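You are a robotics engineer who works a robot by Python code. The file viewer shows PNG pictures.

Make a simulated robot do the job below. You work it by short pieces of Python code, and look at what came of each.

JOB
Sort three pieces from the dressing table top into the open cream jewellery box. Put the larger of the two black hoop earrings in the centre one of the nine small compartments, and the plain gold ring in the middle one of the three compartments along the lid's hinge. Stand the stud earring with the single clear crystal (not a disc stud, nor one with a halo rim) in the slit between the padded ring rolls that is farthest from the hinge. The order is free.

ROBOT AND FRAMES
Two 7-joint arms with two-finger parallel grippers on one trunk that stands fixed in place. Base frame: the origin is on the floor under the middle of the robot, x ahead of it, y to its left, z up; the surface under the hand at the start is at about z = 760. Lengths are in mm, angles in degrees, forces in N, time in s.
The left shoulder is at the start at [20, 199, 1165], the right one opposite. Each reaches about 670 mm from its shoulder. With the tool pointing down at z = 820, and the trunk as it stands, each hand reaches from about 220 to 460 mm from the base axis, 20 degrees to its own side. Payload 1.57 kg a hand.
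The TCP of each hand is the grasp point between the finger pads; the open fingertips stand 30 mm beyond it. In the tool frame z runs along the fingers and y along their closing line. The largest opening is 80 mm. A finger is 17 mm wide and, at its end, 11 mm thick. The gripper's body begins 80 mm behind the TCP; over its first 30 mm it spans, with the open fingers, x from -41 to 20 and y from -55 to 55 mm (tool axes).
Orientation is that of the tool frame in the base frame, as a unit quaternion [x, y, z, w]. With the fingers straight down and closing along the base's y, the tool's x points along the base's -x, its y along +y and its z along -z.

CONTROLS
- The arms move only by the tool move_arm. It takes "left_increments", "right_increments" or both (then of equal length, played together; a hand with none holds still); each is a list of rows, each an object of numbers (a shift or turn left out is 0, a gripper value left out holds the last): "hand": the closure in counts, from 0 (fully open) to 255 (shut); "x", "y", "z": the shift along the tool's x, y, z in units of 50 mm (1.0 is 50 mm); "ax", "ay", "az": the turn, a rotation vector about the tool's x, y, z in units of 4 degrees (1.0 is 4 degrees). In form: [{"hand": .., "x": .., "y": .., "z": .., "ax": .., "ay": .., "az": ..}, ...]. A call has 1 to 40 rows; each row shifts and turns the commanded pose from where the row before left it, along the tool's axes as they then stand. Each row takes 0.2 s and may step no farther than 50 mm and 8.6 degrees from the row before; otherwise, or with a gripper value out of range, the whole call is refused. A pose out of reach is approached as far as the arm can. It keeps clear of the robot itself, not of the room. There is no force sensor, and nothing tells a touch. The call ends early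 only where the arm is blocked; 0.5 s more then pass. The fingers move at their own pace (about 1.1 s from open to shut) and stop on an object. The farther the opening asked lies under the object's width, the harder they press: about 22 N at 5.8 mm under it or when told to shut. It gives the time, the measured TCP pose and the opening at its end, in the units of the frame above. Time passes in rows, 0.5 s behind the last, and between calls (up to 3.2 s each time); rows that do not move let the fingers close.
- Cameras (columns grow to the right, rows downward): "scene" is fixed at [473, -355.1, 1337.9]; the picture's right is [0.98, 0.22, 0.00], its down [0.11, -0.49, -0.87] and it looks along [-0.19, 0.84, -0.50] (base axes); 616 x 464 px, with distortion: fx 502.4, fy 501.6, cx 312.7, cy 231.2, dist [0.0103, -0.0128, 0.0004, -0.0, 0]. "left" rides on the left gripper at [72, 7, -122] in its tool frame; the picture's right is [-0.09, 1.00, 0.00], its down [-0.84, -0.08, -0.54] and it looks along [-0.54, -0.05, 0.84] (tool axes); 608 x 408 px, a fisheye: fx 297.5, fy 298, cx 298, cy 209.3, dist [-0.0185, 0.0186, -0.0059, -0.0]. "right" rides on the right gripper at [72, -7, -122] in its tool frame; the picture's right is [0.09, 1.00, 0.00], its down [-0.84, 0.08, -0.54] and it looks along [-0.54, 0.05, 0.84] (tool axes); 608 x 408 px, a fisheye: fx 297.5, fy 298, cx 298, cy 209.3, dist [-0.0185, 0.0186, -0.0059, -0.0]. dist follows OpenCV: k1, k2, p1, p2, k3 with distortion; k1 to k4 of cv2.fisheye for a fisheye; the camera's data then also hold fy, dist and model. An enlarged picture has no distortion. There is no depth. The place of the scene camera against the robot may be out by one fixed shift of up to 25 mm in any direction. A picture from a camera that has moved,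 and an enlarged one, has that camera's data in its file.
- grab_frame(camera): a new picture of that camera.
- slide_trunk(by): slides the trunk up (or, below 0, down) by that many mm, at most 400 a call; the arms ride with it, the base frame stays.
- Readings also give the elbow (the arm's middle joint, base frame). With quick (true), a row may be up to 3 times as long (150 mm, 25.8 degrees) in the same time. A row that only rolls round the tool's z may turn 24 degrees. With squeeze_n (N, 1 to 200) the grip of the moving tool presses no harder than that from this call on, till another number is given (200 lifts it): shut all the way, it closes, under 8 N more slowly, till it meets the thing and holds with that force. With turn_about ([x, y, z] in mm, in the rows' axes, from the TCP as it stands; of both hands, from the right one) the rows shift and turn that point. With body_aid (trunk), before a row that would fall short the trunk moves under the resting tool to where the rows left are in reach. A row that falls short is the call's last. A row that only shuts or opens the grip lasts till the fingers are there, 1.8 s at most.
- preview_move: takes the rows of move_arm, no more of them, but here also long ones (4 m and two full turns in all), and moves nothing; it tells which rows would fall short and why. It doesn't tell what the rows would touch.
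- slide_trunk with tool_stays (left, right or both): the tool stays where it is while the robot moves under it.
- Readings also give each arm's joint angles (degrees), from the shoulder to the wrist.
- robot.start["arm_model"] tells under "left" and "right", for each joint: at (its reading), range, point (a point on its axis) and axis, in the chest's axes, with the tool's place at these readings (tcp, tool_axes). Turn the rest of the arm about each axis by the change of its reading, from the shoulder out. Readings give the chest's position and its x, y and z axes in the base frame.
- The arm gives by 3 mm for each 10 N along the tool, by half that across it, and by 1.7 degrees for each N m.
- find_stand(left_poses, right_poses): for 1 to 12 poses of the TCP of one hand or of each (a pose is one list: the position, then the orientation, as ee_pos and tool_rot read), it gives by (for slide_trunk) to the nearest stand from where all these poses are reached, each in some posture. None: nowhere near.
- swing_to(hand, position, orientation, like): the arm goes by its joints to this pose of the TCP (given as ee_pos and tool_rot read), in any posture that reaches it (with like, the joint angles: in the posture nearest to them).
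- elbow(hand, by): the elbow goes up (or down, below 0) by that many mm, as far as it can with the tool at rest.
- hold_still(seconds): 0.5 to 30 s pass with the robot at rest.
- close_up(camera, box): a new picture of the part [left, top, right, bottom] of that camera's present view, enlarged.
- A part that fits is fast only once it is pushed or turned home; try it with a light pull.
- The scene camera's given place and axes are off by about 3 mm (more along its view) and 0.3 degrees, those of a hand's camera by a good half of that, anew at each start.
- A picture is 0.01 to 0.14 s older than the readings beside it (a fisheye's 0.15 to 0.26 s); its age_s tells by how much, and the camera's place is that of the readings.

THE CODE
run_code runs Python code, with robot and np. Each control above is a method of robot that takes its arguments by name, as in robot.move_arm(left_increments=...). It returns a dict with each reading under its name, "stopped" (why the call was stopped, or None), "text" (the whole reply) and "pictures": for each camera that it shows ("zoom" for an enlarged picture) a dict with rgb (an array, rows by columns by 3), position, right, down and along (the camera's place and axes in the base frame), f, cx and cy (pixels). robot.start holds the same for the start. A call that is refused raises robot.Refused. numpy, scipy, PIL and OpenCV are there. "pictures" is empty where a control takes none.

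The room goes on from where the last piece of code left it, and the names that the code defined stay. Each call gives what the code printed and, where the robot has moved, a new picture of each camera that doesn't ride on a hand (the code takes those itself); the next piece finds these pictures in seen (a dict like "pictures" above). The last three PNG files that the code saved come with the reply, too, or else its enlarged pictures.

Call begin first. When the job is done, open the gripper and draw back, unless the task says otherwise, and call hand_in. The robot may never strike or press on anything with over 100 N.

Request:
begin()

```text
The code runs in /workdir/runs/start0.
time_s: 0.0
left_ee_pos: [303.7, 365.4, 1028.9]
left_tool_rot: [0.0, 1.0, 0.0, 0.0]
left_finger_gap: 79.9
left_joint angles: [66.1, 72.6, -42.6, 99.6, 86.7, -115.2, 23.4]
left_elbow: [109.0, 421.4, 1145.7]
right_ee_pos: [347.4, 29.3, 1021.7]
right_tool_rot: [0.0, 1.0, 0.0, 0.0]
right_finger_gap: 80.2
right_joint angles: [93.7, -1.2, -78.4, 71.0, -90.2, 102.1, -107.5]
right_elbow: [257.4, -167.3, 1183.9]
trunk travel left (down, up): [-540.0, 700.0]
chest position: [1.1, -0.6, 1163.2]
chest axes: [[1.0, -0.0002, 0.0], [0.0002, 1.0, 0.0], [0.0, 0.0, 1.0]]
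at 0 s; pictures: scene
```

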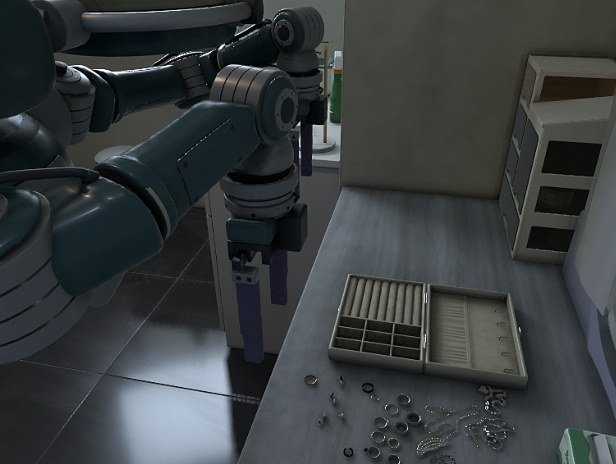

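```python
from PIL import Image
import json
print(robot.start.keys())
print(robot.start['arm_model'])
def save(p,name):
    Image.fromarray(np.asarray(p['rgb']).astype(np.uint8)).save(name)
def info(p):
    return {k:(v if k!='rgb' else v.shape) for k,v in p.items()}
r=robot.close_up(camera='scene',box=[290,250,550,464])
print(r['text']); print(info(r['pictures']['zoom']))
save(r['pictures']['zoom'],'z.png')
for c in ['left','right']:
    r=robot.grab_frame(camera=c); print(r['text']); print(info(r['pictures'][c])); save(r['pictures'][c],c+'.png')
```

```text
dict_keys(['stopped', 'text', 'time_s', 'left_ee_pos', 'left_tool_rot', 'left_finger_gap', 'left_joint angles', 'left_elbow', 'right_ee_pos', 'right_tool_rot', 'right_finger_gap', 'right_joint angles', 'right_elbow', 'trunk travel left (down, up)', 'chest position', 'chest axes', 'pictures', 'arm_model'])
{'left': {'at': [66.05, 72.6, -42.56, 99.63, 86.74, -115.17, 23.4], 'range': [[-66.0, 170.0], [-23.0, 147.0], [-147.0, 147.0], [2.0, 144.0], [-164.0, 164.0], [-115.0, 115.0], [-172.0, 172.0]], 'point': [[20.0, 137.8, 0.0], [20.0, 198.9, 0.0], [39.6, 267.4, -8.7], [108.6, 421.9, -18.3], [178.3, 420.3, 10.5], [303.0, 366.4, 74.4], [303.0, 366.4, 19.4]], 'axis': [[0.0, -1.0, 0.0], [0.4059, 0.0, 0.9139], [-0.2732, -0.9543, 0.1213], [0.3679, -0.2202, -0.9034], [-0.8306, 0.3589, -0.4258], [-0.3964, -0.9181, -0.0005], [-0.0007, -0.0003, 1.0]], 'slides': [False, False, False, False, False, False, False], 'tcp': [303.1, 366.5, -135.6], 'tool_axes': [[-1.0, -0.0008, -0.0007], [-0.0008, 1.0, 0.0003], [0.0007, 0.0003, -1.0]]}, 'right': {'at': [93.73, -1.17, -78.43, 70.99, -90.2, 102.08, -107.47], 'range': [[-66.0, 170.0], [-23.0, 147.0], [-147.0, 147.0], [2.0, 144.0], [-164.0, 164.0], [-115.0, 115.0], [-172.0, 172.0]], 'point':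 [[20.0, -137.8, 0.0], [20.0, -198.9, 0.0], [91.6, -197.5, 4.7], [257.8, -168.4, 20.8], [303.5, -110.4, 35.5], [347.6, 29.7, 66.9], [347.6, 29.7, 11.9]], 'axis': [[0.0, -1.0, 0.0], [0.0651, 0.0, -0.9979], [0.9977, 0.0204, 0.0651], [-0.0597, -0.2006, 0.9779], [0.2938, 0.9327, 0.2093], [-0.9538, 0.3005, -0.0001], [0.0001, 0.0, -1.0]], 'slides': [False, False, False, False, False, False, False], 'tcp': [347.7, 29.7, -143.1], 'tool_axes': [[-1.0, 0.0003, -0.0001], [0.0003, 1.0, 0.0], [0.0001, 0.0, -1.0]]}}
2.16 times; it has an f, cx and cy of its own
{'position': array([ 473. , -355.1, 1337.9]), 'right': array([0.9766, 0.2152, 0.    ]), 'down': array([ 0.1079, -0.4898, -0.8651]), 'along': array([-0.1862,  0.8449, -0.5015]), 'f': 1085.2, 'cx': 76.6, 'cy': -40.6, 'age_s': 0.115, 'rgb': (462, 616, 3)}
taken
{'position': array([ 230.4,  373.6, 1151.3]), 'right': array([9.250e-02, 9.957e-01, 9.000e-04]), 'down': array([ 0.8349, -0.078 ,  0.5449]), 'along': array([ 0.5426, -0.0497, -0.8385]), 'f': 297.5, 'cx': 298.0, 'cy': 209.3, 'fy': 298.0, 'dist': array([-0.0185,  0.0186, -0.0059, -0.    ]), 'model': 'fisheye', 'age_s': 0.185, 'rgb': (408, 608, 3)}
taken
{'position': array([ 274.6,   22.4, 1144.7]), 'right': array([-0.091 ,  0.9959,  0.0016]), 'down': array([0.8368, 0.0756, 0.5422]), 'along': array([ 0.5398,  0.0507, -0.8402]), 'f': 297.5, 'cx': 298.0, 'cy': 209.3, 'fy': 298.0, 'dist': array([-0.0185,  0.0186, -0.0059, -0.    ]), 'model': 'fisheye', 'age_s': 0.18, 'rgb': (408, 608, 3)}
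at 0 s; pictures: z.png, left.png, right.png
```

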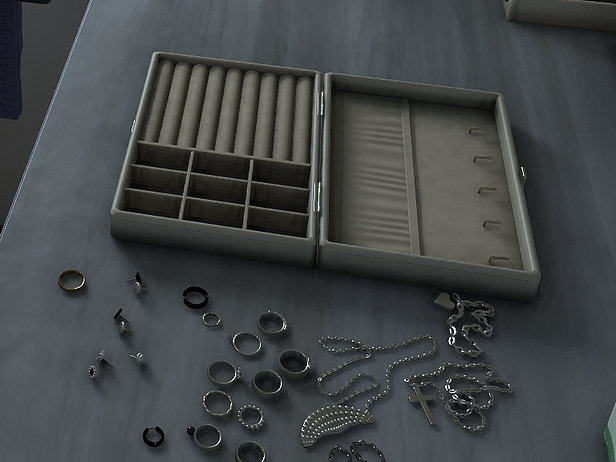

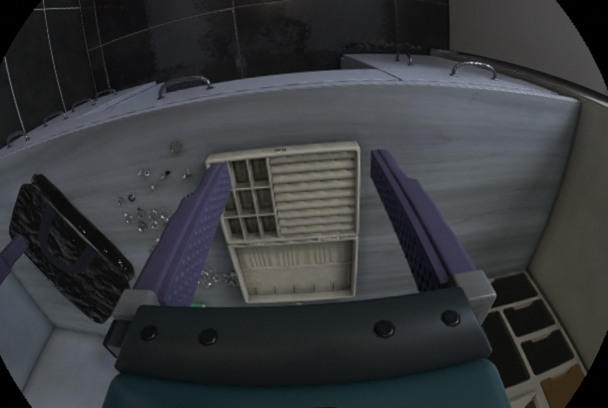

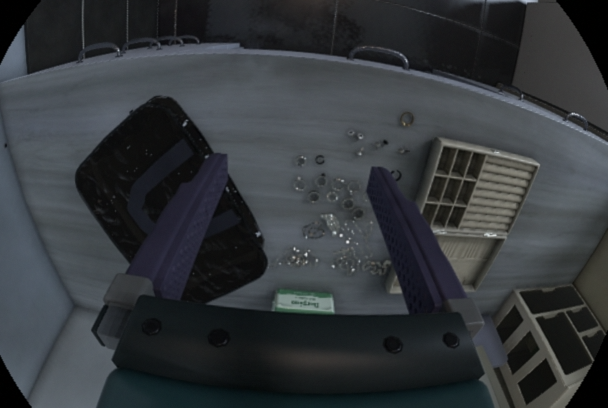

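```python
r=robot.close_up(camera='scene',box=[295,362,398,440]); zs=r['pictures']['zoom']; print(r['text'],info(zs)); save(zs,'z.png')
r=robot.close_up(camera='right',box=[280,100,430,210]); zr=r['pictures']['zoom']; print(r['text'],info(zr)); save(zr,'z2.png')
r=robot.close_up(camera='right',box=[400,120,560,260]); zr2=r['pictures']['zoom']; print(r['text'],info(zr2)); save(zr2,'z3.png')
```

```text
5.93 times; it has an f, cx and cy of its own {'position': array([ 473. , -355.1, 1337.9]), 'right': array([0.9766, 0.2152, 0.    ]), 'down': array([ 0.1079, -0.4898, -0.8651]), 'along': array([-0.1862,  0.8449, -0.5015]), 'f': 2981.5, 'cx': 107.5, 'cy': -776.8, 'age_s': 0.115, 'rgb': (462, 616, 3)}
3.61 times; it has an f, cx and cy of its own {'position': array([ 274.6,   22.4, 1144.7]), 'right': array([-0.091 ,  0.9959,  0.0016]), 'down': array([0.8368, 0.0756, 0.5422]), 'along': array([ 0.5398,  0.0507, -0.8402]), 'f': 1073.2, 'cx': 67.9, 'cy': 525.4, 'age_s': 0.18, 'rgb': (608, 608, 3)}
2.21 times; it has an f, cx and cy of its own {'position': array([ 274.6,   22.4, 1144.7]), 'right': array([-0.091 ,  0.9959,  0.0016]), 'down': array([0.8368, 0.0756, 0.5422]), 'along': array([ 0.5398,  0.0507, -0.8402]), 'f': 656.4, 'cx': -235.4, 'cy': 368.5, 'age_s': 0.18, 'rgb': (608, 608, 3)}
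at 0 s; pictures: z.png, z2.png, z3.png
```

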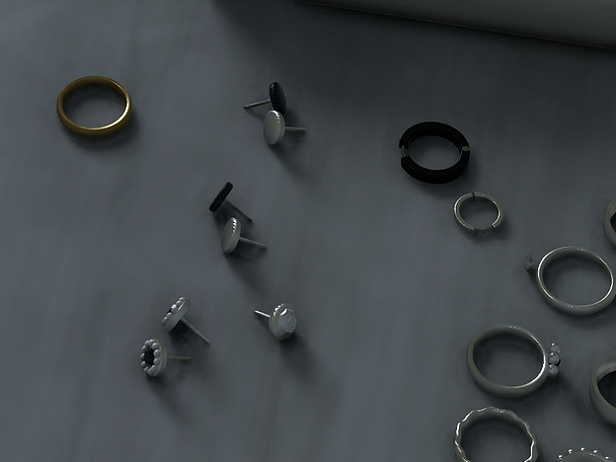

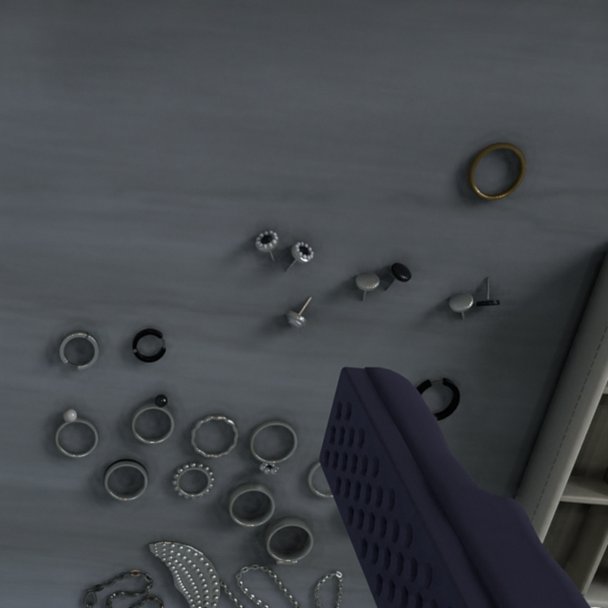

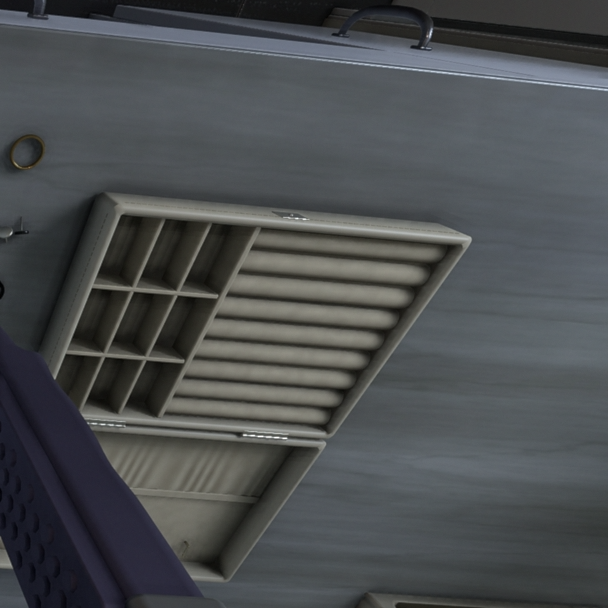

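```python
import cv2
from scipy.spatial.transform import Rotation as R
def ray(p,u,v):
    x=(u-p['cx'])/p['f']; y=(v-p['cy'])/p.get('fy',p['f'])
    if p.get('model')=='fisheye':
        td=np.hypot(x,y); k=p['dist']; t=td
        for _ in range(20):
            t=td/(1+k[0]*t**2+k[1]*t**4+k[2]*t**6+k[3]*t**8)
        s=np.tan(t)/td if td>1e-9 else 1
        x*=s;y*=s
    elif 'dist' in p:
        q=cv2.undistortPoints(np.array([[[x,y]]],float),np.eye(3),np.array(p['dist'],float))[0,0]; x,y=q
    d=x*np.array(p['right'])+y*np.array(p['down'])+np.array(p['along'])
    return np.array(p['position'],float),d/np.linalg.norm(d)
def onz(p,u,v,z):
    o,d=ray(p,u,v); return o+d*(z-o[2])/d[2]
def proj(p,X):
    d=np.array(X,float)-p['position']; x=d@p['right'];y=d@p['down'];z=d@p['along']
    x/=z;y/=z
    if p.get('model')=='fisheye':
        r=np.hypot(x,y);t=np.arctan(r);k=p['dist'];td=t*(1+k[0]*t**2+k[1]*t**4+k[2]*t**6+k[3]*t**8);x*=td/r;y*=td/r
    return np.array([p['cx']+p['f']*x,p['cy']+p.get('fy',p['f'])*y])
def tri(*obs):
    A=np.zeros((3,3));b=np.zeros(3);rs=[]
    for p,u,v in obs:
        o,d=ray(p,u,v);M=np.eye(3)-np.outer(d,d);A+=M;b+=M@o;rs.append((o,M))
    X=np.linalg.solve(A,b)
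    return X.round(1),[round(float(np.linalg.norm(M@(X-o))),1) for o,M in rs]
np.set_printoptions(suppress=True,precision=2)
L0=robot.grab_frame(camera='left')['pictures']['left'];R0=robot.grab_frame(camera='right')['pictures']['right']
print('ring',tri((zs,94,104),(zr,497,170)),tri((L0,176,147),(zr,497,170)))
print('stud',tri((zs,283,321),(zr,296,319)))
print('hoop',tri((zs,434,152),(zr,437,398)))
for z in (750,760): print(onz(zr,497,170,z),onz(zr,296,319,z),onz(zr,437,398,z))
r=robot.close_up(camera='left',box=[190,125,380,315]); zl=r['pictures']['zoom']; print(r['text'],info(zl)); save(zl,'z.png')
r=robot.close_up(camera='left',box=[110,130,210,230]); zl2=r['pictures']['zoom']; print(r['text'],info(zl2)); save(zl2,'z2.png')
```

```text
ring (array([355.5, 176.8, 766.1]), [4.0, 4.0]) (array([358.5, 181.6, 761.3]), [1.2, 1.2])
stud (array([414. , 118. , 769.7]), [4.1, 4.1])
hoop (array([441.7, 179.1, 767.7]), [4.3, 4.3])
[362.25 186.56 750.  ] [424.9  126.01 750.  ] [453.25 190.16 750.  ]
[360.03 182.4  760.  ] [421.09 123.38 760.  ] [448.72 185.91 760.  ]
2.94 times; it has an f, cx and cy of its own {'position': array([ 230.4,  373.6, 1151.3]), 'right': array([0.09, 1.  , 0.  ]), 'down': array([ 0.83, -0.08,  0.54]), 'along': array([ 0.54, -0.05, -0.84]), 'f': 873.5, 'cx': 348.7, 'cy': 266.8, 'age_s': 0.185, 'rgb': (608, 608, 3)}
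4.50 times; it has an f, cx and cy of its own {'position': array([ 230.4,  373.6, 1151.3]), 'right': array([0.09, 1.  , 0.  ]), 'down': array([ 0.83, -0.08,  0.54]), 'along': array([ 0.54, -0.05, -0.84]), 'f': 1339.4, 'cx': 1017.1, 'cy': 463.6, 'age_s': 0.185, 'rgb': (608, 608, 3)}
at 0 s; pictures: z.png, z2.png
```

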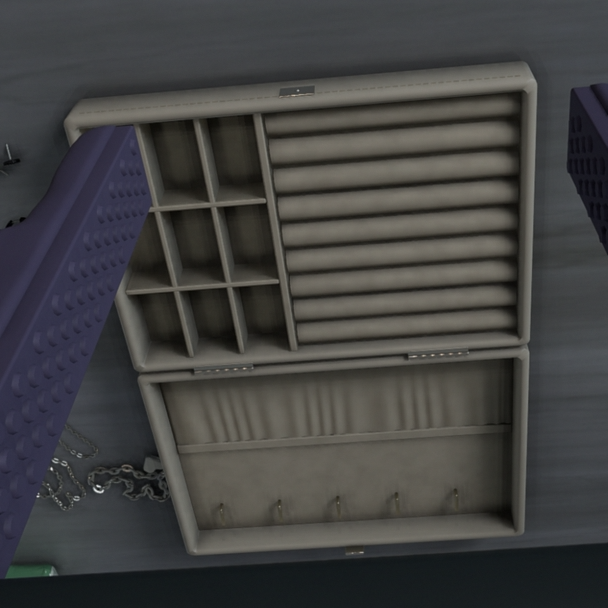

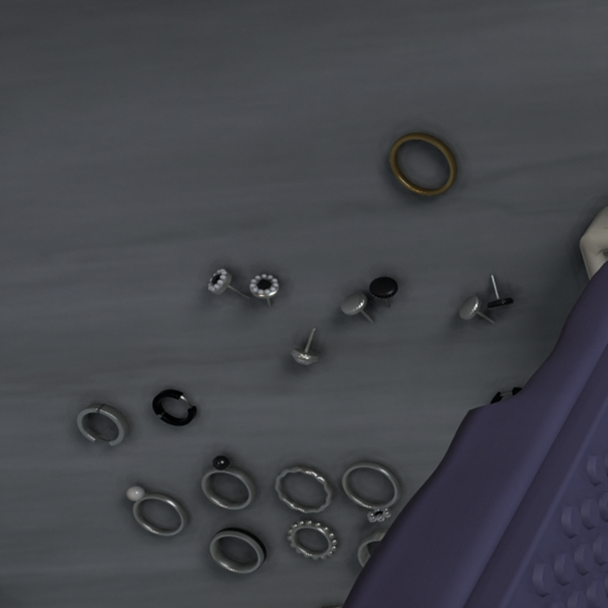

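```python
print('ring',tri((zl2,423,164),(zr,497,170)))
print('stud head',tri((zl2,305,357),(zr,296,319)),'tip',tri((zl2,314,329),(zr,310,298)))
print('small hoop',tri((zl2,174,408),(zr,149,345)))
for a,b in [((534,80),(470,240)),((527,345),(329,438)),((266,201),(217,296)),((278,281),(184,360)),((217,204),(177,292)),((228,285),(146,357)),((180,288),(106,354)),((155,208),(133,290)),((258,115),(258,229)),((295,349),(161,415))]:
    print(a,tri((zl,*a),(zr2,*b)))
```

```text
ring (array([358.8, 181.5, 761.8]), [0.8, 0.8])
stud head (array([418.6, 122.1, 764.1]), [0.8, 0.8]) tip (array([411. , 126.6, 760.4]), [1.1, 1.1])
small hoop (array([434.9,  68.9, 761.5]), [1.0, 1.0])
(534, 80) (array([378.9, 442.1, 785.6]), [1.4, 1.4])
(527, 345) (array([525.9, 441.6, 786. ]), [1.0, 1.0])
(266, 201) (array([428.8, 315.7, 782.4]), [0.8, 0.8])
(278, 281) (array([474.9, 315.2, 783. ]), [0.8, 0.8])
(217, 204) (array([429.2, 291.5, 780.4]), [0.8, 0.8])
(228, 285) (array([474.8, 289.5, 783.2]), [0.8, 0.8])
(180, 288) (array([476. , 264.2, 781.1]), [0.9, 0.9])
(155, 208) (array([428.2, 262. , 783.1]), [1.7, 1.7])
(258, 115) (array([384.6, 318.6, 783.2]), [1.1, 1.1])
(295, 349) (array([518.9, 318.4, 783.6]), [0.8, 0.8])
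at 0 s; pictures: none, as the robot has not moved
```

```python
ST={'r':robot.start}
def upd(r):
    if 'left_ee_pos' in r: ST['r']=r
    return r
def pose(h):
    r=ST['r']; return np.array(r[h+'_ee_pos'],float),R.from_quat(r[h+'_tool_rot'])
def Rz(a): return R.from_euler('z',a,degrees=True)
def Ry(a): return R.from_euler('y',a,degrees=True)
def Rx(a): return R.from_euler('x',a,degrees=True)
DOWN=R.from_quat([0,1,0,0])
def mkrows(p0,R0_,p1,R1,step=25,astep=6,hand=None):
    p1=np.array(p1,float); rv=(R0_.inv()*R1).as_rotvec()
    n=int(max(1,np.ceil(np.linalg.norm(p1-p0)/step),np.ceil(np.degrees(np.linalg.norm(rv))/astep)))
    rows=[];Rk=R0_
    for k in range(n):
        d=Rk.inv().apply((p1-p0)/n)/50; a=np.degrees(rv)/n/4
        row=dict(x=float(d[0]),y=float(d[1]),z=float(d[2]),ax=float(a[0]),ay=float(a[1]),az=float(a[2]))
        if hand is not None: row['hand']=hand
        rows.append(row); Rk=Rk*R.from_rotvec(rv/n)
    return rows
def tcp_for_tip(tip,Rr): return np.array(tip,float)-Rr.apply([0,0,30])
def P(tip,Rr): return [float(x) for x in list(tcp_for_tip(tip,Rr))+list(Rr.as_quat())]
for yaw in (90,-90):
  for t in (0,5,8,12):
    poses=[P([359,181,761],Rz(yaw)*DOWN),P([498,277,786],Ry(-t)*Rz(yaw)*DOWN)]
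    print(yaw,t,robot.find_stand(left_poses=poses)['text'])
  poses=[P([449,186,761],Rz(yaw)*DOWN),P([452,277,770],Rz(yaw)*DOWN)]
  print(yaw,'hoop',robot.find_stand(left_poses=poses)['text'])
poses=[P([419,122,761],Rz(150)*DOWN),P([399,380,785],Ry(-67)*Rz(180)*DOWN)]
print(robot.find_stand(left_poses=poses)['text'])
```

```text
90 0 by: None
90 5 by: None
90 8 by: None
90 12 by: -100.0
90 hoop by: None
-90 0 by: None
-90 5 by: None
-90 8 by: None
-90 12 by: -100.0
-90 hoop by: None
by: -100.0
at 0 s; pictures: scene
```

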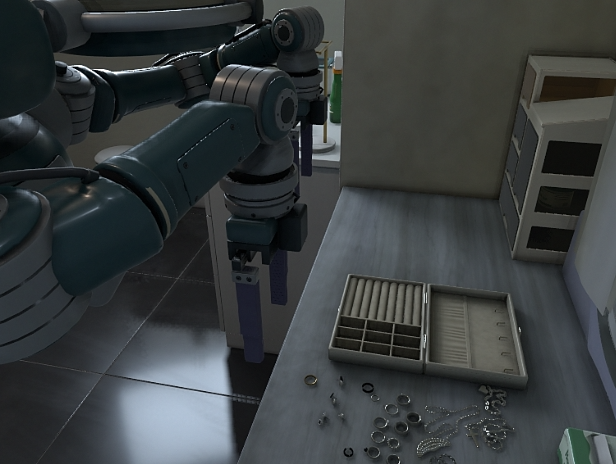

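```python
for name,pt in [('ring',[359,181,761]),('hoop',[449,186,761]),('stud',[419,122,761]),('centre',[452,277,775]),('hinge',[498,277,786])]:
    out=[]
    for t in (0,2,4,6,8,10,12):
        out.append((t,robot.find_stand(left_poses=[P(pt,Ry(-t)*Rz(90)*DOWN)])['text'].replace('by: ','')))
    print(name,out)
```

```text
ring [(0, '-100.0'), (2, '0.0'), (4, '0.0'), (6, '0.0'), (8, '0.0'), (10, '0.0'), (12, '0.0')]
hoop [(0, '-100.0'), (2, '-100.0'), (4, '-100.0'), (6, '-100.0'), (8, '-200.0'), (10, '-200.0'), (12, '-200.0')]
stud [(0, '-100.0'), (2, '-100.0'), (4, '-100.0'), (6, '-100.0'), (8, '-200.0'), (10, '-100.0'), (12, '-100.0')]
centre [(0, 'None'), (2, '-100.0'), (4, '-100.0'), (6, '-100.0'), (8, '-100.0'), (10, '-100.0'), (12, '-100.0')]
hinge [(0, 'None'), (2, 'None'), (4, 'None'), (6, 'None'), (8, 'None'), (10, 'None'), (12, '-100.0')]
at 0 s; pictures: scene
```

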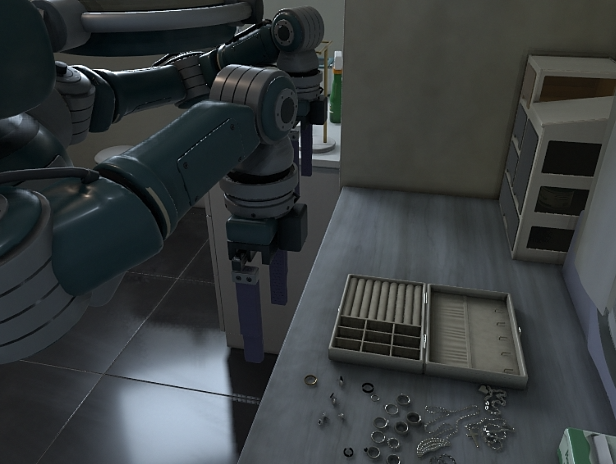

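```python
r=upd(robot.slide_trunk(by=-120)); print(r['text'])
AM=robot.start['arm_model']
def fk(h,q):
    m=AM[h]; Rr=R.identity(); t=np.zeros(3); pts=[]
    for i in range(7):
        a=np.array(m['axis'][i]);pt=np.array(m['point'][i])
        pts.append(Rr.apply(pt)+t)
        Ri=R.from_rotvec(a/np.linalg.norm(a)*np.radians(q[i]-m['at'][i]))
        t=t+Rr.apply(pt-Ri.apply(pt)); Rr=Rr*Ri
    return Rr.apply(m['tcp'])+t,Rr*R.from_matrix(np.array(m['tool_axes']).T),pts
print(fk('left',r['left_joint angles'])[0]+r['chest position'])
def grab(c): return robot.grab_frame(camera=c)['pictures'][c]
def zoom(c,box): return robot.close_up(camera=c,box=[int(round(b)) for b in box])['pictures']['zoom']
save(grab('left'),'left.png');save(grab('right'),'right.png')
```

```text
time_s: 2.1
left_ee_pos: [302.7, 367.4, 909.0]
left_tool_rot: [-0.001, 1.0, 0.0, 0.001]
left_finger_gap: 79.9
left_joint angles: [65.6, 72.6, -42.0, 99.7, 86.7, -115.3, 23.4]
left_elbow: [109.1, 422.4, 1027.7]
right_ee_pos: [347.1, 29.7, 901.9]
right_tool_rot: [0.0, 1.0, 0.0, 0.0]
right_finger_gap: 80.2
right_joint angles: [93.5, -1.2, -78.0, 71.1, -90.6, 102.3, -107.4]
right_elbow: [262.1, -165.4, 1065.2]
trunk travel left (down, up): [-420.0, 820.0]
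chest position: [1.3, 0.4, 1045.9]
chest axes: [[1.0, 0.0, 0.0], [0.0, 1.0, 0.0], [0.0, 0.0, 1.0]]
[303.98 367.03 910.3 ]
at 2 s; pictures: scene, left.png, right.png
```

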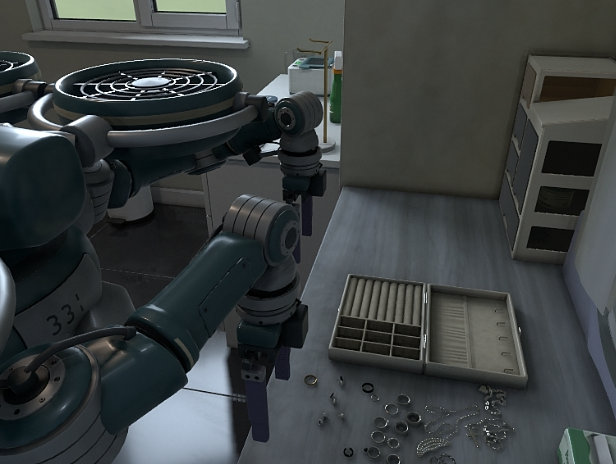

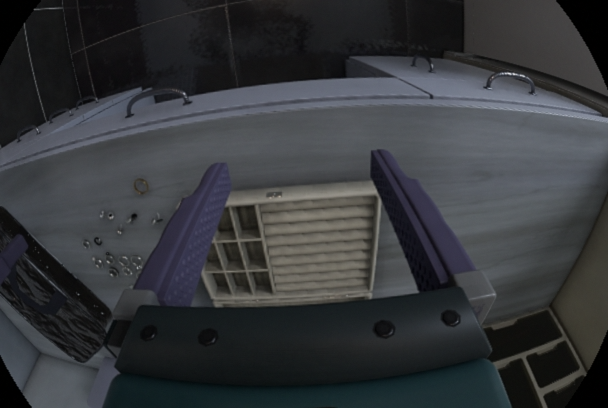

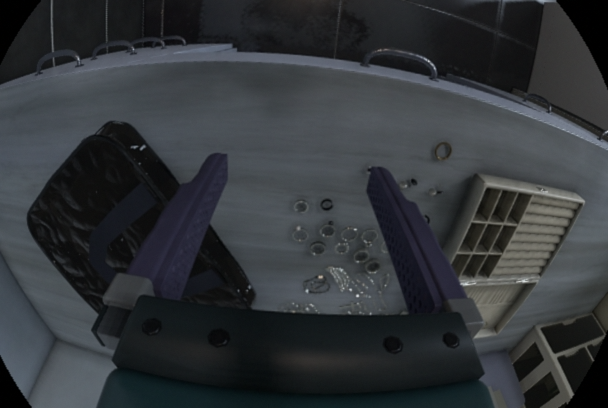

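```python
CMD={}
def go(h,p1,R1=None,step=25,astep=6,hand=None,frm='meas',extra=0,verbose=True,**kw):
    p0,R0_=pose(h) if (frm=='meas' or h not in CMD) else CMD[h]
    if R1 is None: R1=CMD[h][1] if h in CMD else R0_
    rows=mkrows(p0,R0_,p1,R1,step,astep,hand)+[{} for _ in range(extra)]
    assert len(rows)<=40,len(rows)
    r=upd(robot.move_arm(**{h+'_increments':rows},**kw))
    CMD[h]=(np.array(p1,float),R1)
    p,Rr=pose(h)
    if verbose: print(h,'t',r['time_s'],'pos',p,'err',p-p1,'roterr',np.degrees((Rr*R1.inv()).as_rotvec()),'gap',r[h+'_finger_gap'],'stopped',r['stopped'],'q',r[h+'_joint angles'],'chest',r['chest position'])
    return r
def prev(h,p1,R1):
    p0,R0_=pose(h); print(robot.preview_move(**{h+'_increments':mkrows(p0,R0_,p1,R1,40,8)})['text'])
print('table edge',onz(zr2,300,55,760),onz(zr2,600,88,760))
prev('right',[320,-60,900],DOWN)
prev('left',[420,300,860],DOWN)
r=go('right',[320,-60,900],DOWN)
r=go('left',[420,300,860],DOWN)
print(r['text'])
L1=grab('left');save(L1,'left.png')
```

```text
table edge [297.7  312.16 760.  ] [298.47 484.77 760.  ]
every row is in reach
every row is in reach
right t 3.5 pos [321.2 -59.8 900.1] err [1.2 0.2 0.1] roterr [ 0.11 -0.11  0.  ] gap 80.2 stopped None q [94.1, 22.5, -79.6, 99.7, -84.2, 101.0, -101.9] chest [-0.2, 1.1, 1042.5]
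left t 5.1 pos [418.8 298.6 862. ] err [-1.2 -1.4  2. ] roterr [0.11 0.11 0.  ] gap 79.9 stopped None q [80.1, 43.8, -63.8, 67.2, 75.5, -104.9, 19.8] chest [0.4, 0.5, 1043.2]
time_s: 5.1
left_ee_pos: [418.8, 298.6, 862.0]
left_tool_rot: [0.0, 1.0, 0.001, -0.001]
left_finger_gap: 79.9
left_joint angles: [80.1, 43.8, -63.8, 67.2, 75.5, -104.9, 19.8]
left_elbow: [208.6, 346.7, 1022.1]
right_ee_pos: [321.3, -59.5, 899.9]
right_tool_rot: [0.0, 1.0, 0.0, 0.0]
right_finger_gap: 80.2
right_joint angles: [94.1, 22.3, -79.7, 99.5, -84.2, 101.1, -102.0]
right_elbow: [252.5, -265.9, 1064.3]
left joints allow a turn about the tool's z of: [190.0, -150.0]
trunk travel left (down, up): [-420.0, 820.0]
chest position: [0.4, 0.5, 1043.2]
chest axes: [[1.0, 0.0, -0.0001], [0.0, 1.0, 0.0001], [0.0001, -0.0001, 1.0]]
at 5 s; pictures: scene, left.png
```

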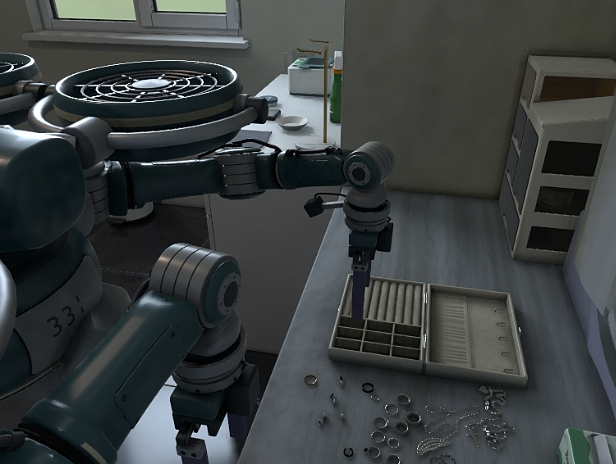

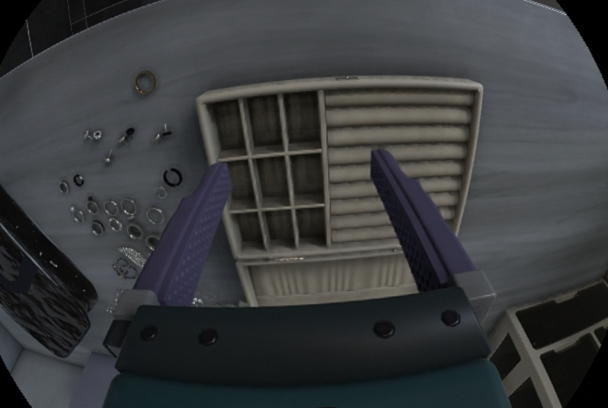

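```python
def bright(p,name,g=1.6,marks=None):
    im=(255*(np.asarray(p['rgb'])/255.)**(1/g)).astype(np.uint8).copy()
    if marks is not None:
        for X in marks:
            u,v=proj(p,X); cv2.drawMarker(im,(int(round(u)),int(round(v))),(255,0,0),cv2.MARKER_CROSS,9,1)
    Image.fromarray(im).save(name)
a1=zoom('left',[190,80,370,270]);bright(a1,'z.png')
a2=zoom('left',[310,70,410,170]);bright(a2,'z2.png')
a3=zoom('left',[80,60,200,210]);bright(a3,'z3.png')
for a in (a1,a2,a3): print(info(a))
```

```text
{'position': array([347.1, 305.6, 983.6]), 'right': array([0.09, 1.  , 0.  ]), 'down': array([ 0.84, -0.08,  0.54]), 'along': array([ 0.54, -0.05, -0.84]), 'f': 860.2, 'cx': 365.9, 'cy': 421.0, 'age_s': 0.157, 'rgb': (608, 608, 3)}
{'position': array([347.1, 305.6, 983.6]), 'right': array([0.09, 1.  , 0.  ]), 'down': array([ 0.84, -0.08,  0.54]), 'along': array([ 0.54, -0.05, -0.84]), 'f': 1507.1, 'cx': -52.1, 'cy': 807.8, 'age_s': 0.157, 'rgb': (608, 608, 3)}
{'position': array([347.1, 305.6, 983.6]), 'right': array([0.09, 1.  , 0.  ]), 'down': array([ 0.84, -0.08,  0.54]), 'along': array([ 0.54, -0.05, -0.84]), 'f': 863.5, 'cx': 894.5, 'cy': 605.1, 'age_s': 0.157, 'rgb': (608, 608, 3)}
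at 5 s; pictures: z.png, z2.png, z3.png
```

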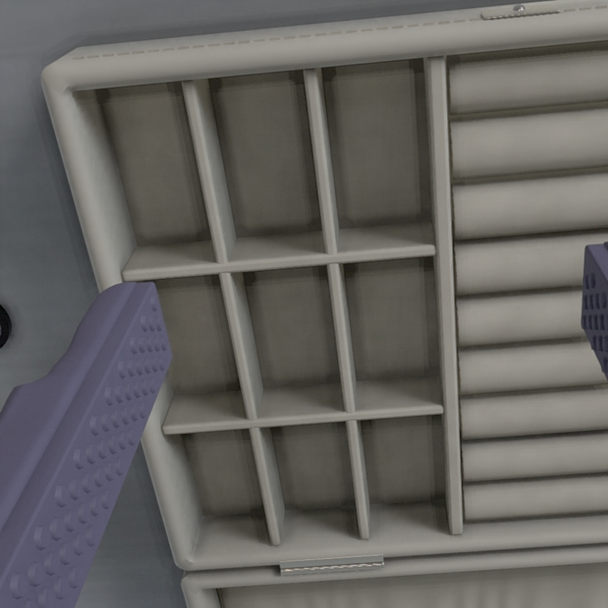

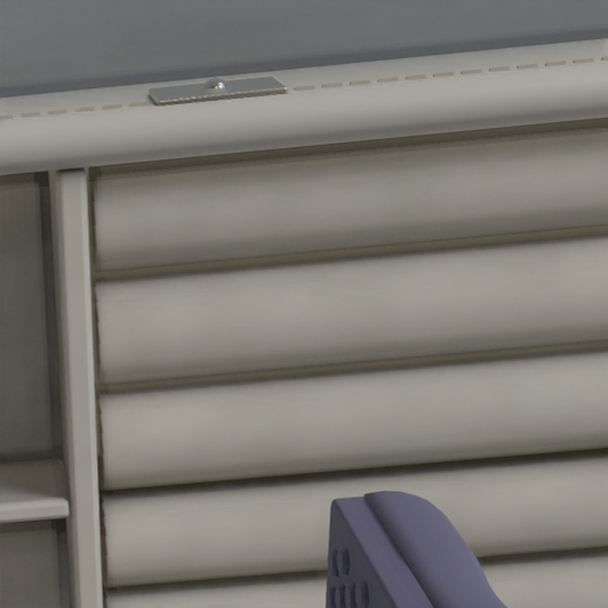

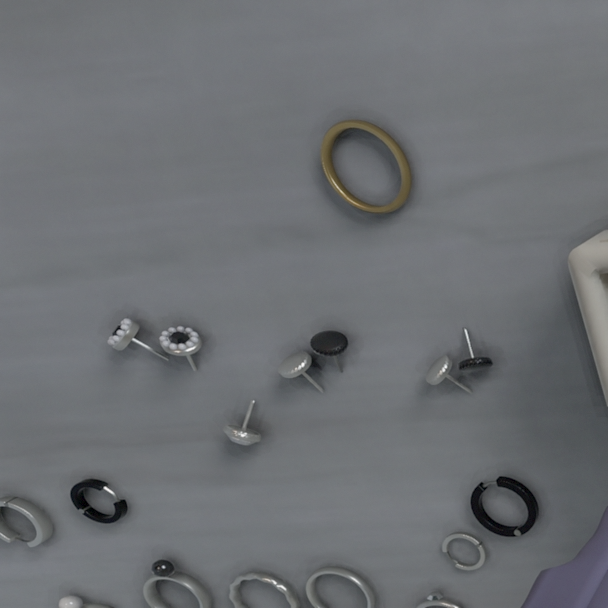

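```python
print(tri((zl,217,204),(zr2,177,292),(a1,334,258)))
print(tri((zl,228,285),(zr2,146,357),(a1,351,416)))
print(tri((zl,180,288),(zr2,106,354),(a1,254,423)))
print(tri((zr2,133,290),(a1,224,267)))
print('ring',tri((zl2,423,164),(zr,497,170),(a3,366,167)))
print('hoop',tri((zr,437,398),(a3,505,507)))
print('stud',tri((zl2,305,357),(zr,296,319),(a3,243,436)),tri((zl2,314,329),(zr,310,298),(a3,253,402)))
for pt in [(334,258),(351,416),(254,423),(224,267),(276,543),(364,538),(190,82),(311,70)]: print(pt,onz(a1,*pt,782.5))
prev('left',[425,265,860],Rz(-90)*DOWN)
r=go('left',[425,265,860],Rz(-90)*DOWN)
L2=grab('left');bright(L2,'left.png')
```

```text
(array([428.7, 291. , 780.9]), [0.8, 1.1, 0.9])
(array([474.6, 289.7, 782.8]), [0.5, 1.2, 0.8])
(array([475.2, 263.5, 781.7]), [1.0, 1.4, 1.2])
(array([428.8, 262.7, 782.5]), [1.4, 1.4])
ring (array([358.8, 181.7, 761.3]), [0.8, 0.9, 0.5])
hoop (array([447. , 185.1, 761.6]), [0.9, 0.9])
stud (array([418.7, 122.3, 763.3]), [0.8, 1.1, 0.7]) (array([411. , 126.7, 759.7]), [1.0, 1.4, 0.8])
(334, 258) [427.42 290.41 782.5 ]
(351, 416) [473.96 289.9  782.5 ]
(254, 423) [473.75 262.78 782.5 ]
(224, 267) [427.25 262.84 782.5 ]
(276, 543) [517.63 262.39 782.5 ]
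(364, 538) [518.14 289.38 782.5 ]
(190, 82) [383.35 263.24 782.5 ]
(311, 70) [383.34 290.28 782.5 ]
every row is in reach
left t 8.8 pos [426.8 264.  857.8] err [ 1.8 -1.  -2.2] roterr [ 0.08  0.08 -0.16] gap 79.9 stopped None q [81.3, 39.1, -66.8, 66.8, 76.4, -103.4, -65.4] chest [0.5, 0.4, 1043.2]
at 9 s; pictures: scene, left.png
```

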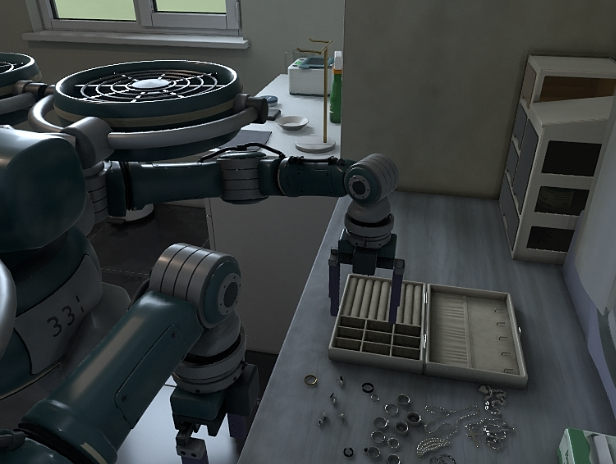

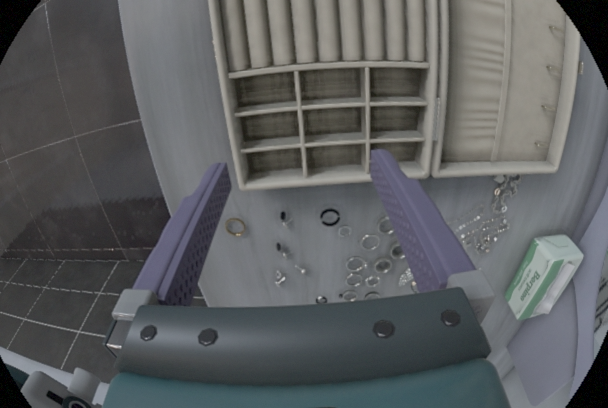

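```python
b1=zoom('left',[280,50,440,190]);bright(b1,'z.png')
b2=zoom('left',[215,0,315,100]);bright(b2,'z2.png')
b3=zoom('scene',[315,255,418,333]);bright(b3,'z3.png',2.0)
b4=zoom('left',[215,180,365,300])
```

```text
at 9 s; pictures: z.png, z2.png, z3.png
```

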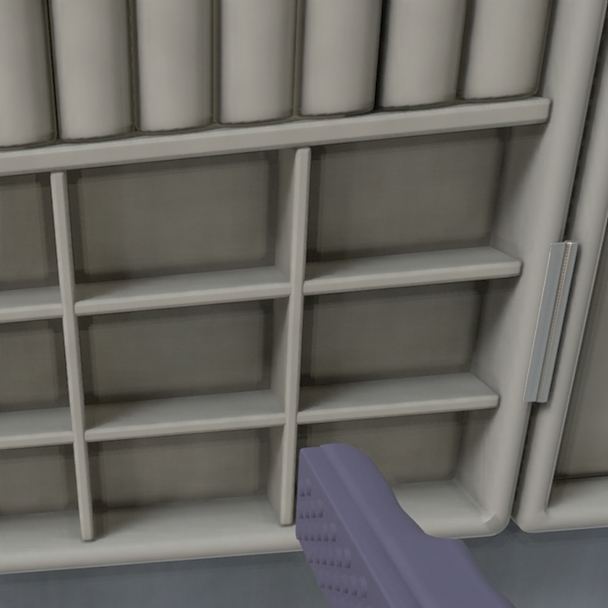

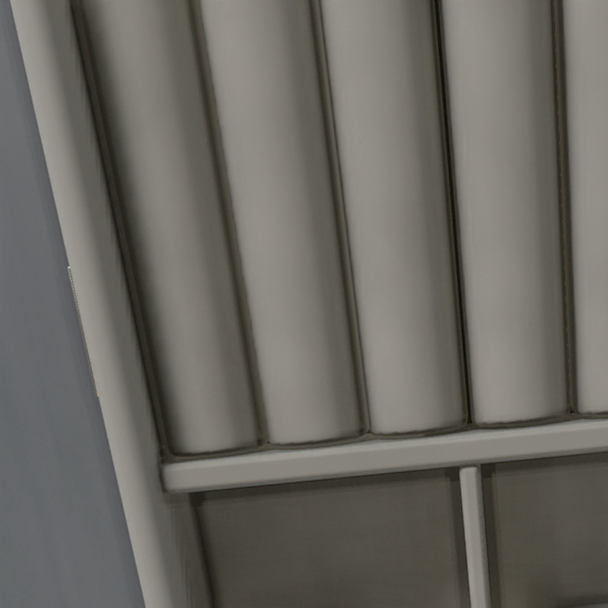

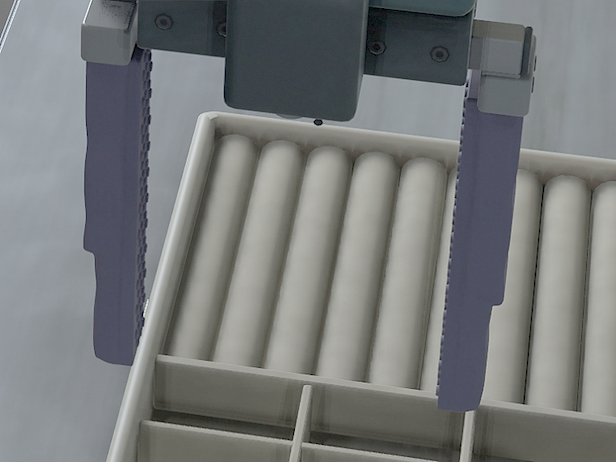

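```python
for a,b in [((334,258),(68,308)),((351,416),(296,288)),((254,423),(291,417)),((224,267),(78,435)),((276,545),(497,401)),((364,540),(520,268))]:
    print(tri((a1,*a),(b1,*b)))
for z in (760,763,766,769,772,775,782): print(z,onz(b1,472,374,z),onz(b1,490,247,z))
bright(b4,'z.png')
print(info(b4))
```

```text
(array([430.9, 288.7, 774.9]), [1.2, 1.2])
(array([479.2, 288.3, 775.2]), [1.1, 1.1])
(array([479.2, 260.1, 774.9]), [1.1, 1.1])
(array([430.7, 260.3, 774.9]), [1.0, 1.0])
(array([524.7, 259.9, 776.1]), [1.1, 1.1])
(array([525.3, 287.9, 775.8]), [1.0, 1.0])
760 [525.43 260.   760.  ] [525.39 288.39 760.  ]
763 [524.19 261.02 763.  ] [524.15 289.03 763.  ]
766 [522.96 262.05 766.  ] [522.92 289.66 766.  ]
769 [521.72 263.07 769.  ] [521.68 290.3  769.  ]
772 [520.49 264.09 772.  ] [520.44 290.94 772.  ]
775 [519.25 265.11 775.  ] [519.21 291.57 775.  ]
782 [516.37 267.5  782.  ] [516.33 293.06 782.  ]
{'position': array([434.5, 335.2, 980.7]), 'right': array([ 1.  , -0.09,  0.  ]), 'down': array([-0.08, -0.84,  0.54]), 'along': array([-0.05, -0.54, -0.84]), 'f': 1138.8, 'cx': 337.6, 'cy': 177.2, 'age_s': 0.186, 'rgb': (608, 608, 3)}
at 9 s; pictures: z.png
```

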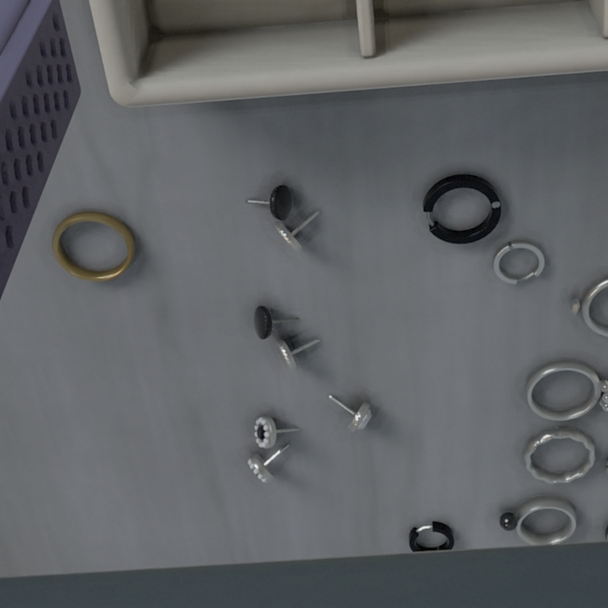

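```python
r=go('left',[400,200,850],Rz(-90)*DOWN)
r=go('left',[400,190,850],Rz(0)*DOWN)
c0=grab('left')
def zoom_at(c,X,half,ref=None):
    ref=ref or grab(c); u,v=proj(ref,X); H,W=ref['rgb'].shape[:2]
    u=np.clip(u,half,W-half); v=np.clip(v,half,H-half)
    return zoom(c,[u-half,v-half,u+half,v+half])
c1=zoom_at('left',[405,160,760],85,c0); bright(c1,'z.png')
c2=zoom_at('left',[440,277,780],70,c0); bright(c2,'z2.png')
r=go('left',[400,190,850],Rz(90)*DOWN)
d0=grab('left');bright(d0,'left.png')
d1=zoom_at('left',[405,160,760],85,d0)
d2=zoom_at('left',[440,277,780],70,d0)
```

```text
left t 10.0 pos [402.3 199.8 850.5] err [ 2.3 -0.2  0.5] roterr [0.32 0.   0.16] gap 79.9 stopped None q [79.9, 37.1, -68.9, 81.8, 79.4, -103.5, -48.0] chest [0.7, 1.0, 1040.9]
left t 13.4 pos [397.3 192.1 851.3] err [-2.7  2.1  1.3] roterr [-0.46  0.    0.23] gap 79.9 stopped None q [77.0, 36.3, -66.0, 83.3, 77.6, -104.3, 43.6] chest [-0.1, -1.5, 1048.1]
left t 16.8 pos [400.5 189.1 849. ] err [ 0.5 -0.9 -1. ] roterr [-0.   -0.16 -0.16] gap 79.9 stopped None q [76.7, 35.2, -65.2, 82.6, 76.6, -105.1, 133.0] chest [-1.5, -2.0, 1046.6]
at 17 s; pictures: scene, z.png, z2.png, left.png
```

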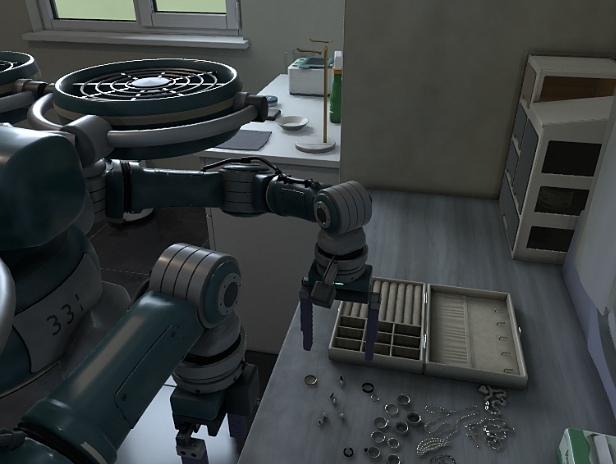

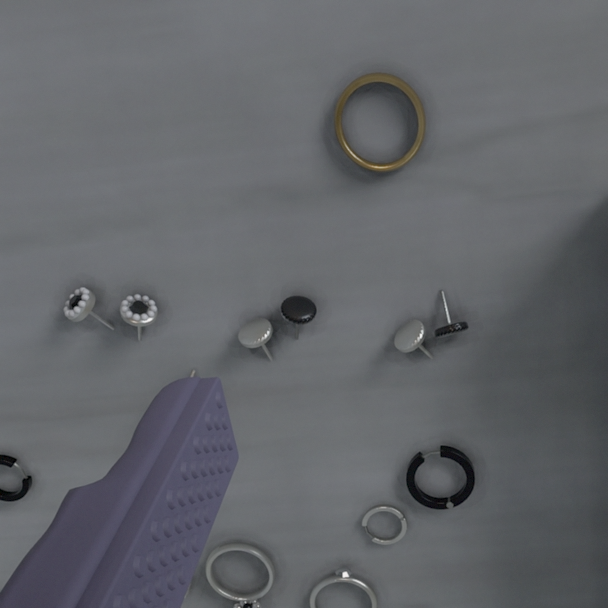

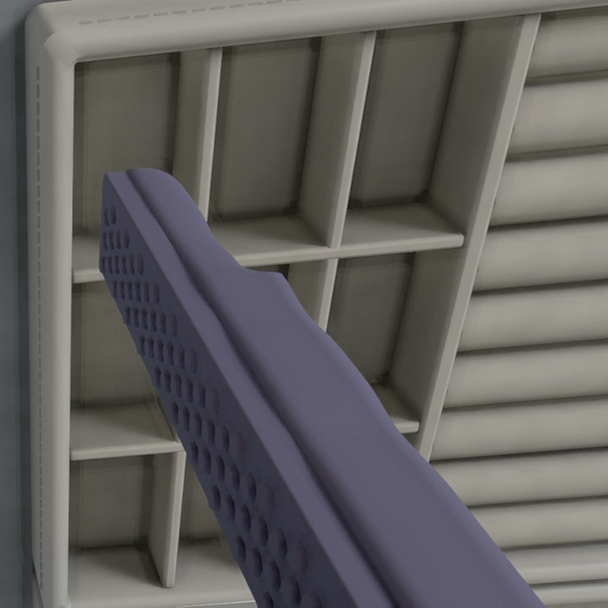

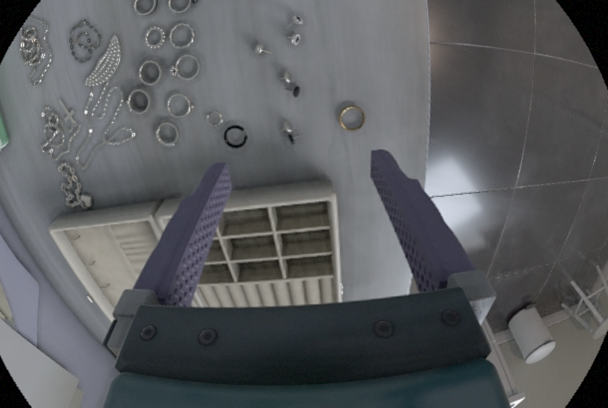

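```python
bright(d1,'z.png');bright(d2,'z2.png')
e1=zoom('scene',[325,305,435,387]);bright(e1,'z3.png',2)
```

```text
at 17 s; pictures: z.png, z2.png, z3.png
```

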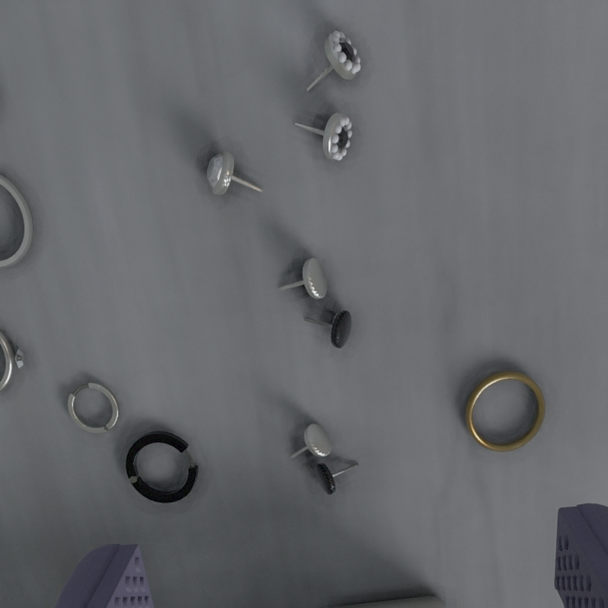

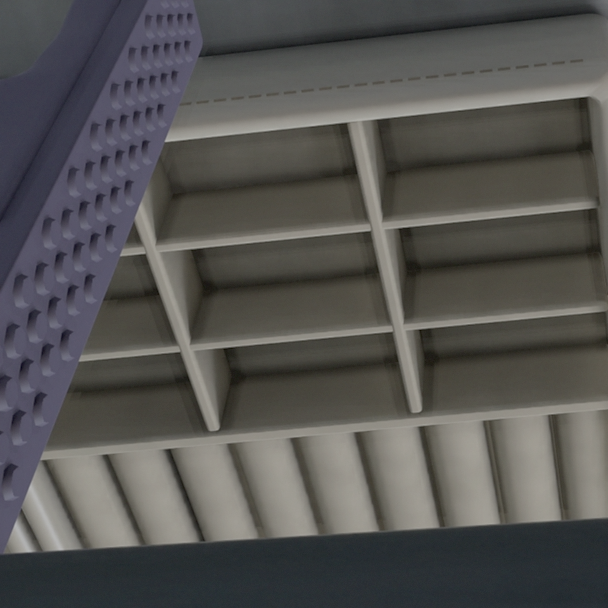

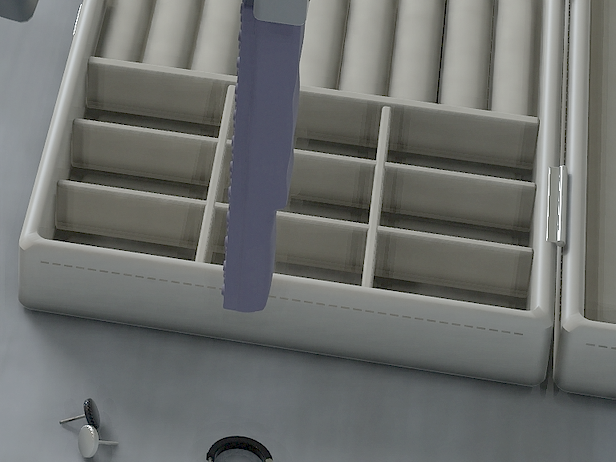

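```python
from scipy.optimize import least_squares
V={'zs':(zs,'scene','S'),'e1':(e1,'scene','S'),'zr':(zr,'right','R0'),'zr2':(zr2,'right','R0'),'zl':(zl,'left','L0'),'zl2':(zl2,'left','L0'),'a1':(a1,'left','L1'),'a3':(a3,'left','L1'),'b1':(b1,'left','L2'),'b4':(b4,'left','L2'),'c1':(c1,'left','L3'),'c2':(c2,'left','L3'),'d1':(d1,'left','L4'),'d2':(d2,'left','L4')}
OBS={'G':dict(zs=(94,104),zr=(497,170),zl2=(423,164),a3=(366,167),b4=(94,246),c1=(380,122),d1=(505,411)),
'H':dict(zs=(434,152),a3=(505,507),b4=(462,209),c1=(441,478),d1=(162,467)),
's':dict(zs=(479,212),a3=(464,552),b4=(519,263),c1=(385,525),d1=(93,407)),
'T':dict(zs=(255,312),zr=(310,298),zl2=(314,329),a3=(253,402),b4=(330,397),c1=(193,371),d1=(261,190)),
'K':dict(zs=(245,107),zr=(487,278),zl2=(493,276),a3=(466,329),b4=(248,202),c1=(443,291),d1=(357,464),e1=(61,421)),
'A':dict(zl=(217,204),zr2=(177,292),a1=(334,258),b1=(68,308),c2=(333,253),d2=(399,327)),
'B':dict(zl=(228,285),zr2=(146,357),a1=(351,416),b1=(296,288),d2=(186,349),e1=(380,163)),
'C':dict(zl=(180,288),zr2=(106,354),a1=(254,423),b1=(291,417),c2=(184,447),d2=(153,250),e1=(373,226)),
'D':dict(zr2=(133,290),a1=(224,267),b1=(78,435),d2=(378,227),e1=(212,202))}
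def corr(p,e,w=None):
    M=np.array([p['right'],p['down'],p['along']],float).T
    q=dict(p); pos=np.array(p['position'],float)+M@e[:3]; M2=M@R.from_rotvec(np.radians(e[3:6])).as_matrix()
    if w is not None: pos=pos+w[:3]; M2=R.from_rotvec(np.radians(w[3:])).as_matrix()@M2
    q['position']=pos;q['right'],q['down'],q['along']=M2.T; return q
def BA():
    cams=['left','right','scene'];ps=sorted({v[2] for v in V.values()});ls=list(OBS)
    x0=np.concatenate([np.zeros(18+6*len(ps))]+[tri(*[(V[k][0],*uv) for k,uv in OBS[l].items()])[0] for l in ls])
    def un(x): return {c:x[6*i:6*i+6] for i,c in enumerate(cams)},{c:x[18+6*i:24+6*i] for i,c in enumerate(ps)},{l:x[18+6*len(ps)+3*i:][:3] for i,l in enumerate(ls)}
    def res(x):
        E,W,L=un(x);o=[]
        C={k:corr(v[0],E[v[1]],W[v[2]]) for k,v in V.items()}
        for l in ls:
            for k,uv in OBS[l].items(): o+=list((proj(C[k],L[l])-uv)/1.2)
        for c in cams: o+=list(E[c]/([12]*3+[.3]*3 if c=='scene' else [1.7]*3+[.2]*3))
        for c in ps: o+=list(W[c]/np.array([.35]*3+[.08]*3))
        return np.array(o)
    s=least_squares(res,x0); print('cost',2*s.cost,len(s.fun)-len(x0))
    cov=np.linalg.inv(s.jac.T@s.jac); print('sd',un(np.sqrt(np.diag(cov)))[0]['left'],un(np.sqrt(np.diag(cov)))[2]['G'])
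    return un(s.x)
E,W,LM=BA();print(E);print(W);print(LM)
```

```text
cost 263.3307479164676 85
sd [0.49 0.94 1.2  0.11 0.1  0.13] [0.37 0.38 1.78]
{'left': array([-1.85, -0.34,  0.02, -0.29,  0.02,  0.44]), 'right': array([-1.89, -0.59, -0.44, -0.02, -0.04, -0.16]), 'scene': array([  2.42,  -2.25, -15.12,   0.09,   0.18,  -0.68])}
{'L0': array([ 0.09, -0.07, -0.15, -0.01, -0.01,  0.08]), 'L1': array([ 0.21,  0.18,  0.5 , -0.11, -0.06,  0.24]), 'L2': array([-0.57,  0.12, -0.5 ,  0.05,  0.06,  0.34]), 'L3': array([ 0.3 ,  0.37,  0.05,  0.12, -0.06, -0.15]), 'L4': array([-0.01, -0.51,  0.09, -0.03,  0.1 , -0.56]), 'R0': array([-0.02, -0.08,  0.  , -0.02, -0.01,  0.02]), 'S': array([ 0.  , -0.01,  0.01,  0.02, -0.05,  0.01])}
{'G': array([359.75, 179.42, 759.06]), 'H': array([448.19, 182.96, 760.57]), 's': array([461.52, 165.98, 760.71]), 'T': array([412.19, 124.59, 758.55]), 'K': array([398.29, 188.69, 758.62]), 'A': array([429.06, 288.93, 780.71]), 'B': array([475.62, 288.52, 782.37]), 'C': array([475.77, 261.46, 781.84]), 'D': array([429.02, 261.21, 781.12])}
at 17 s; pictures: none, as the robot has not moved
```

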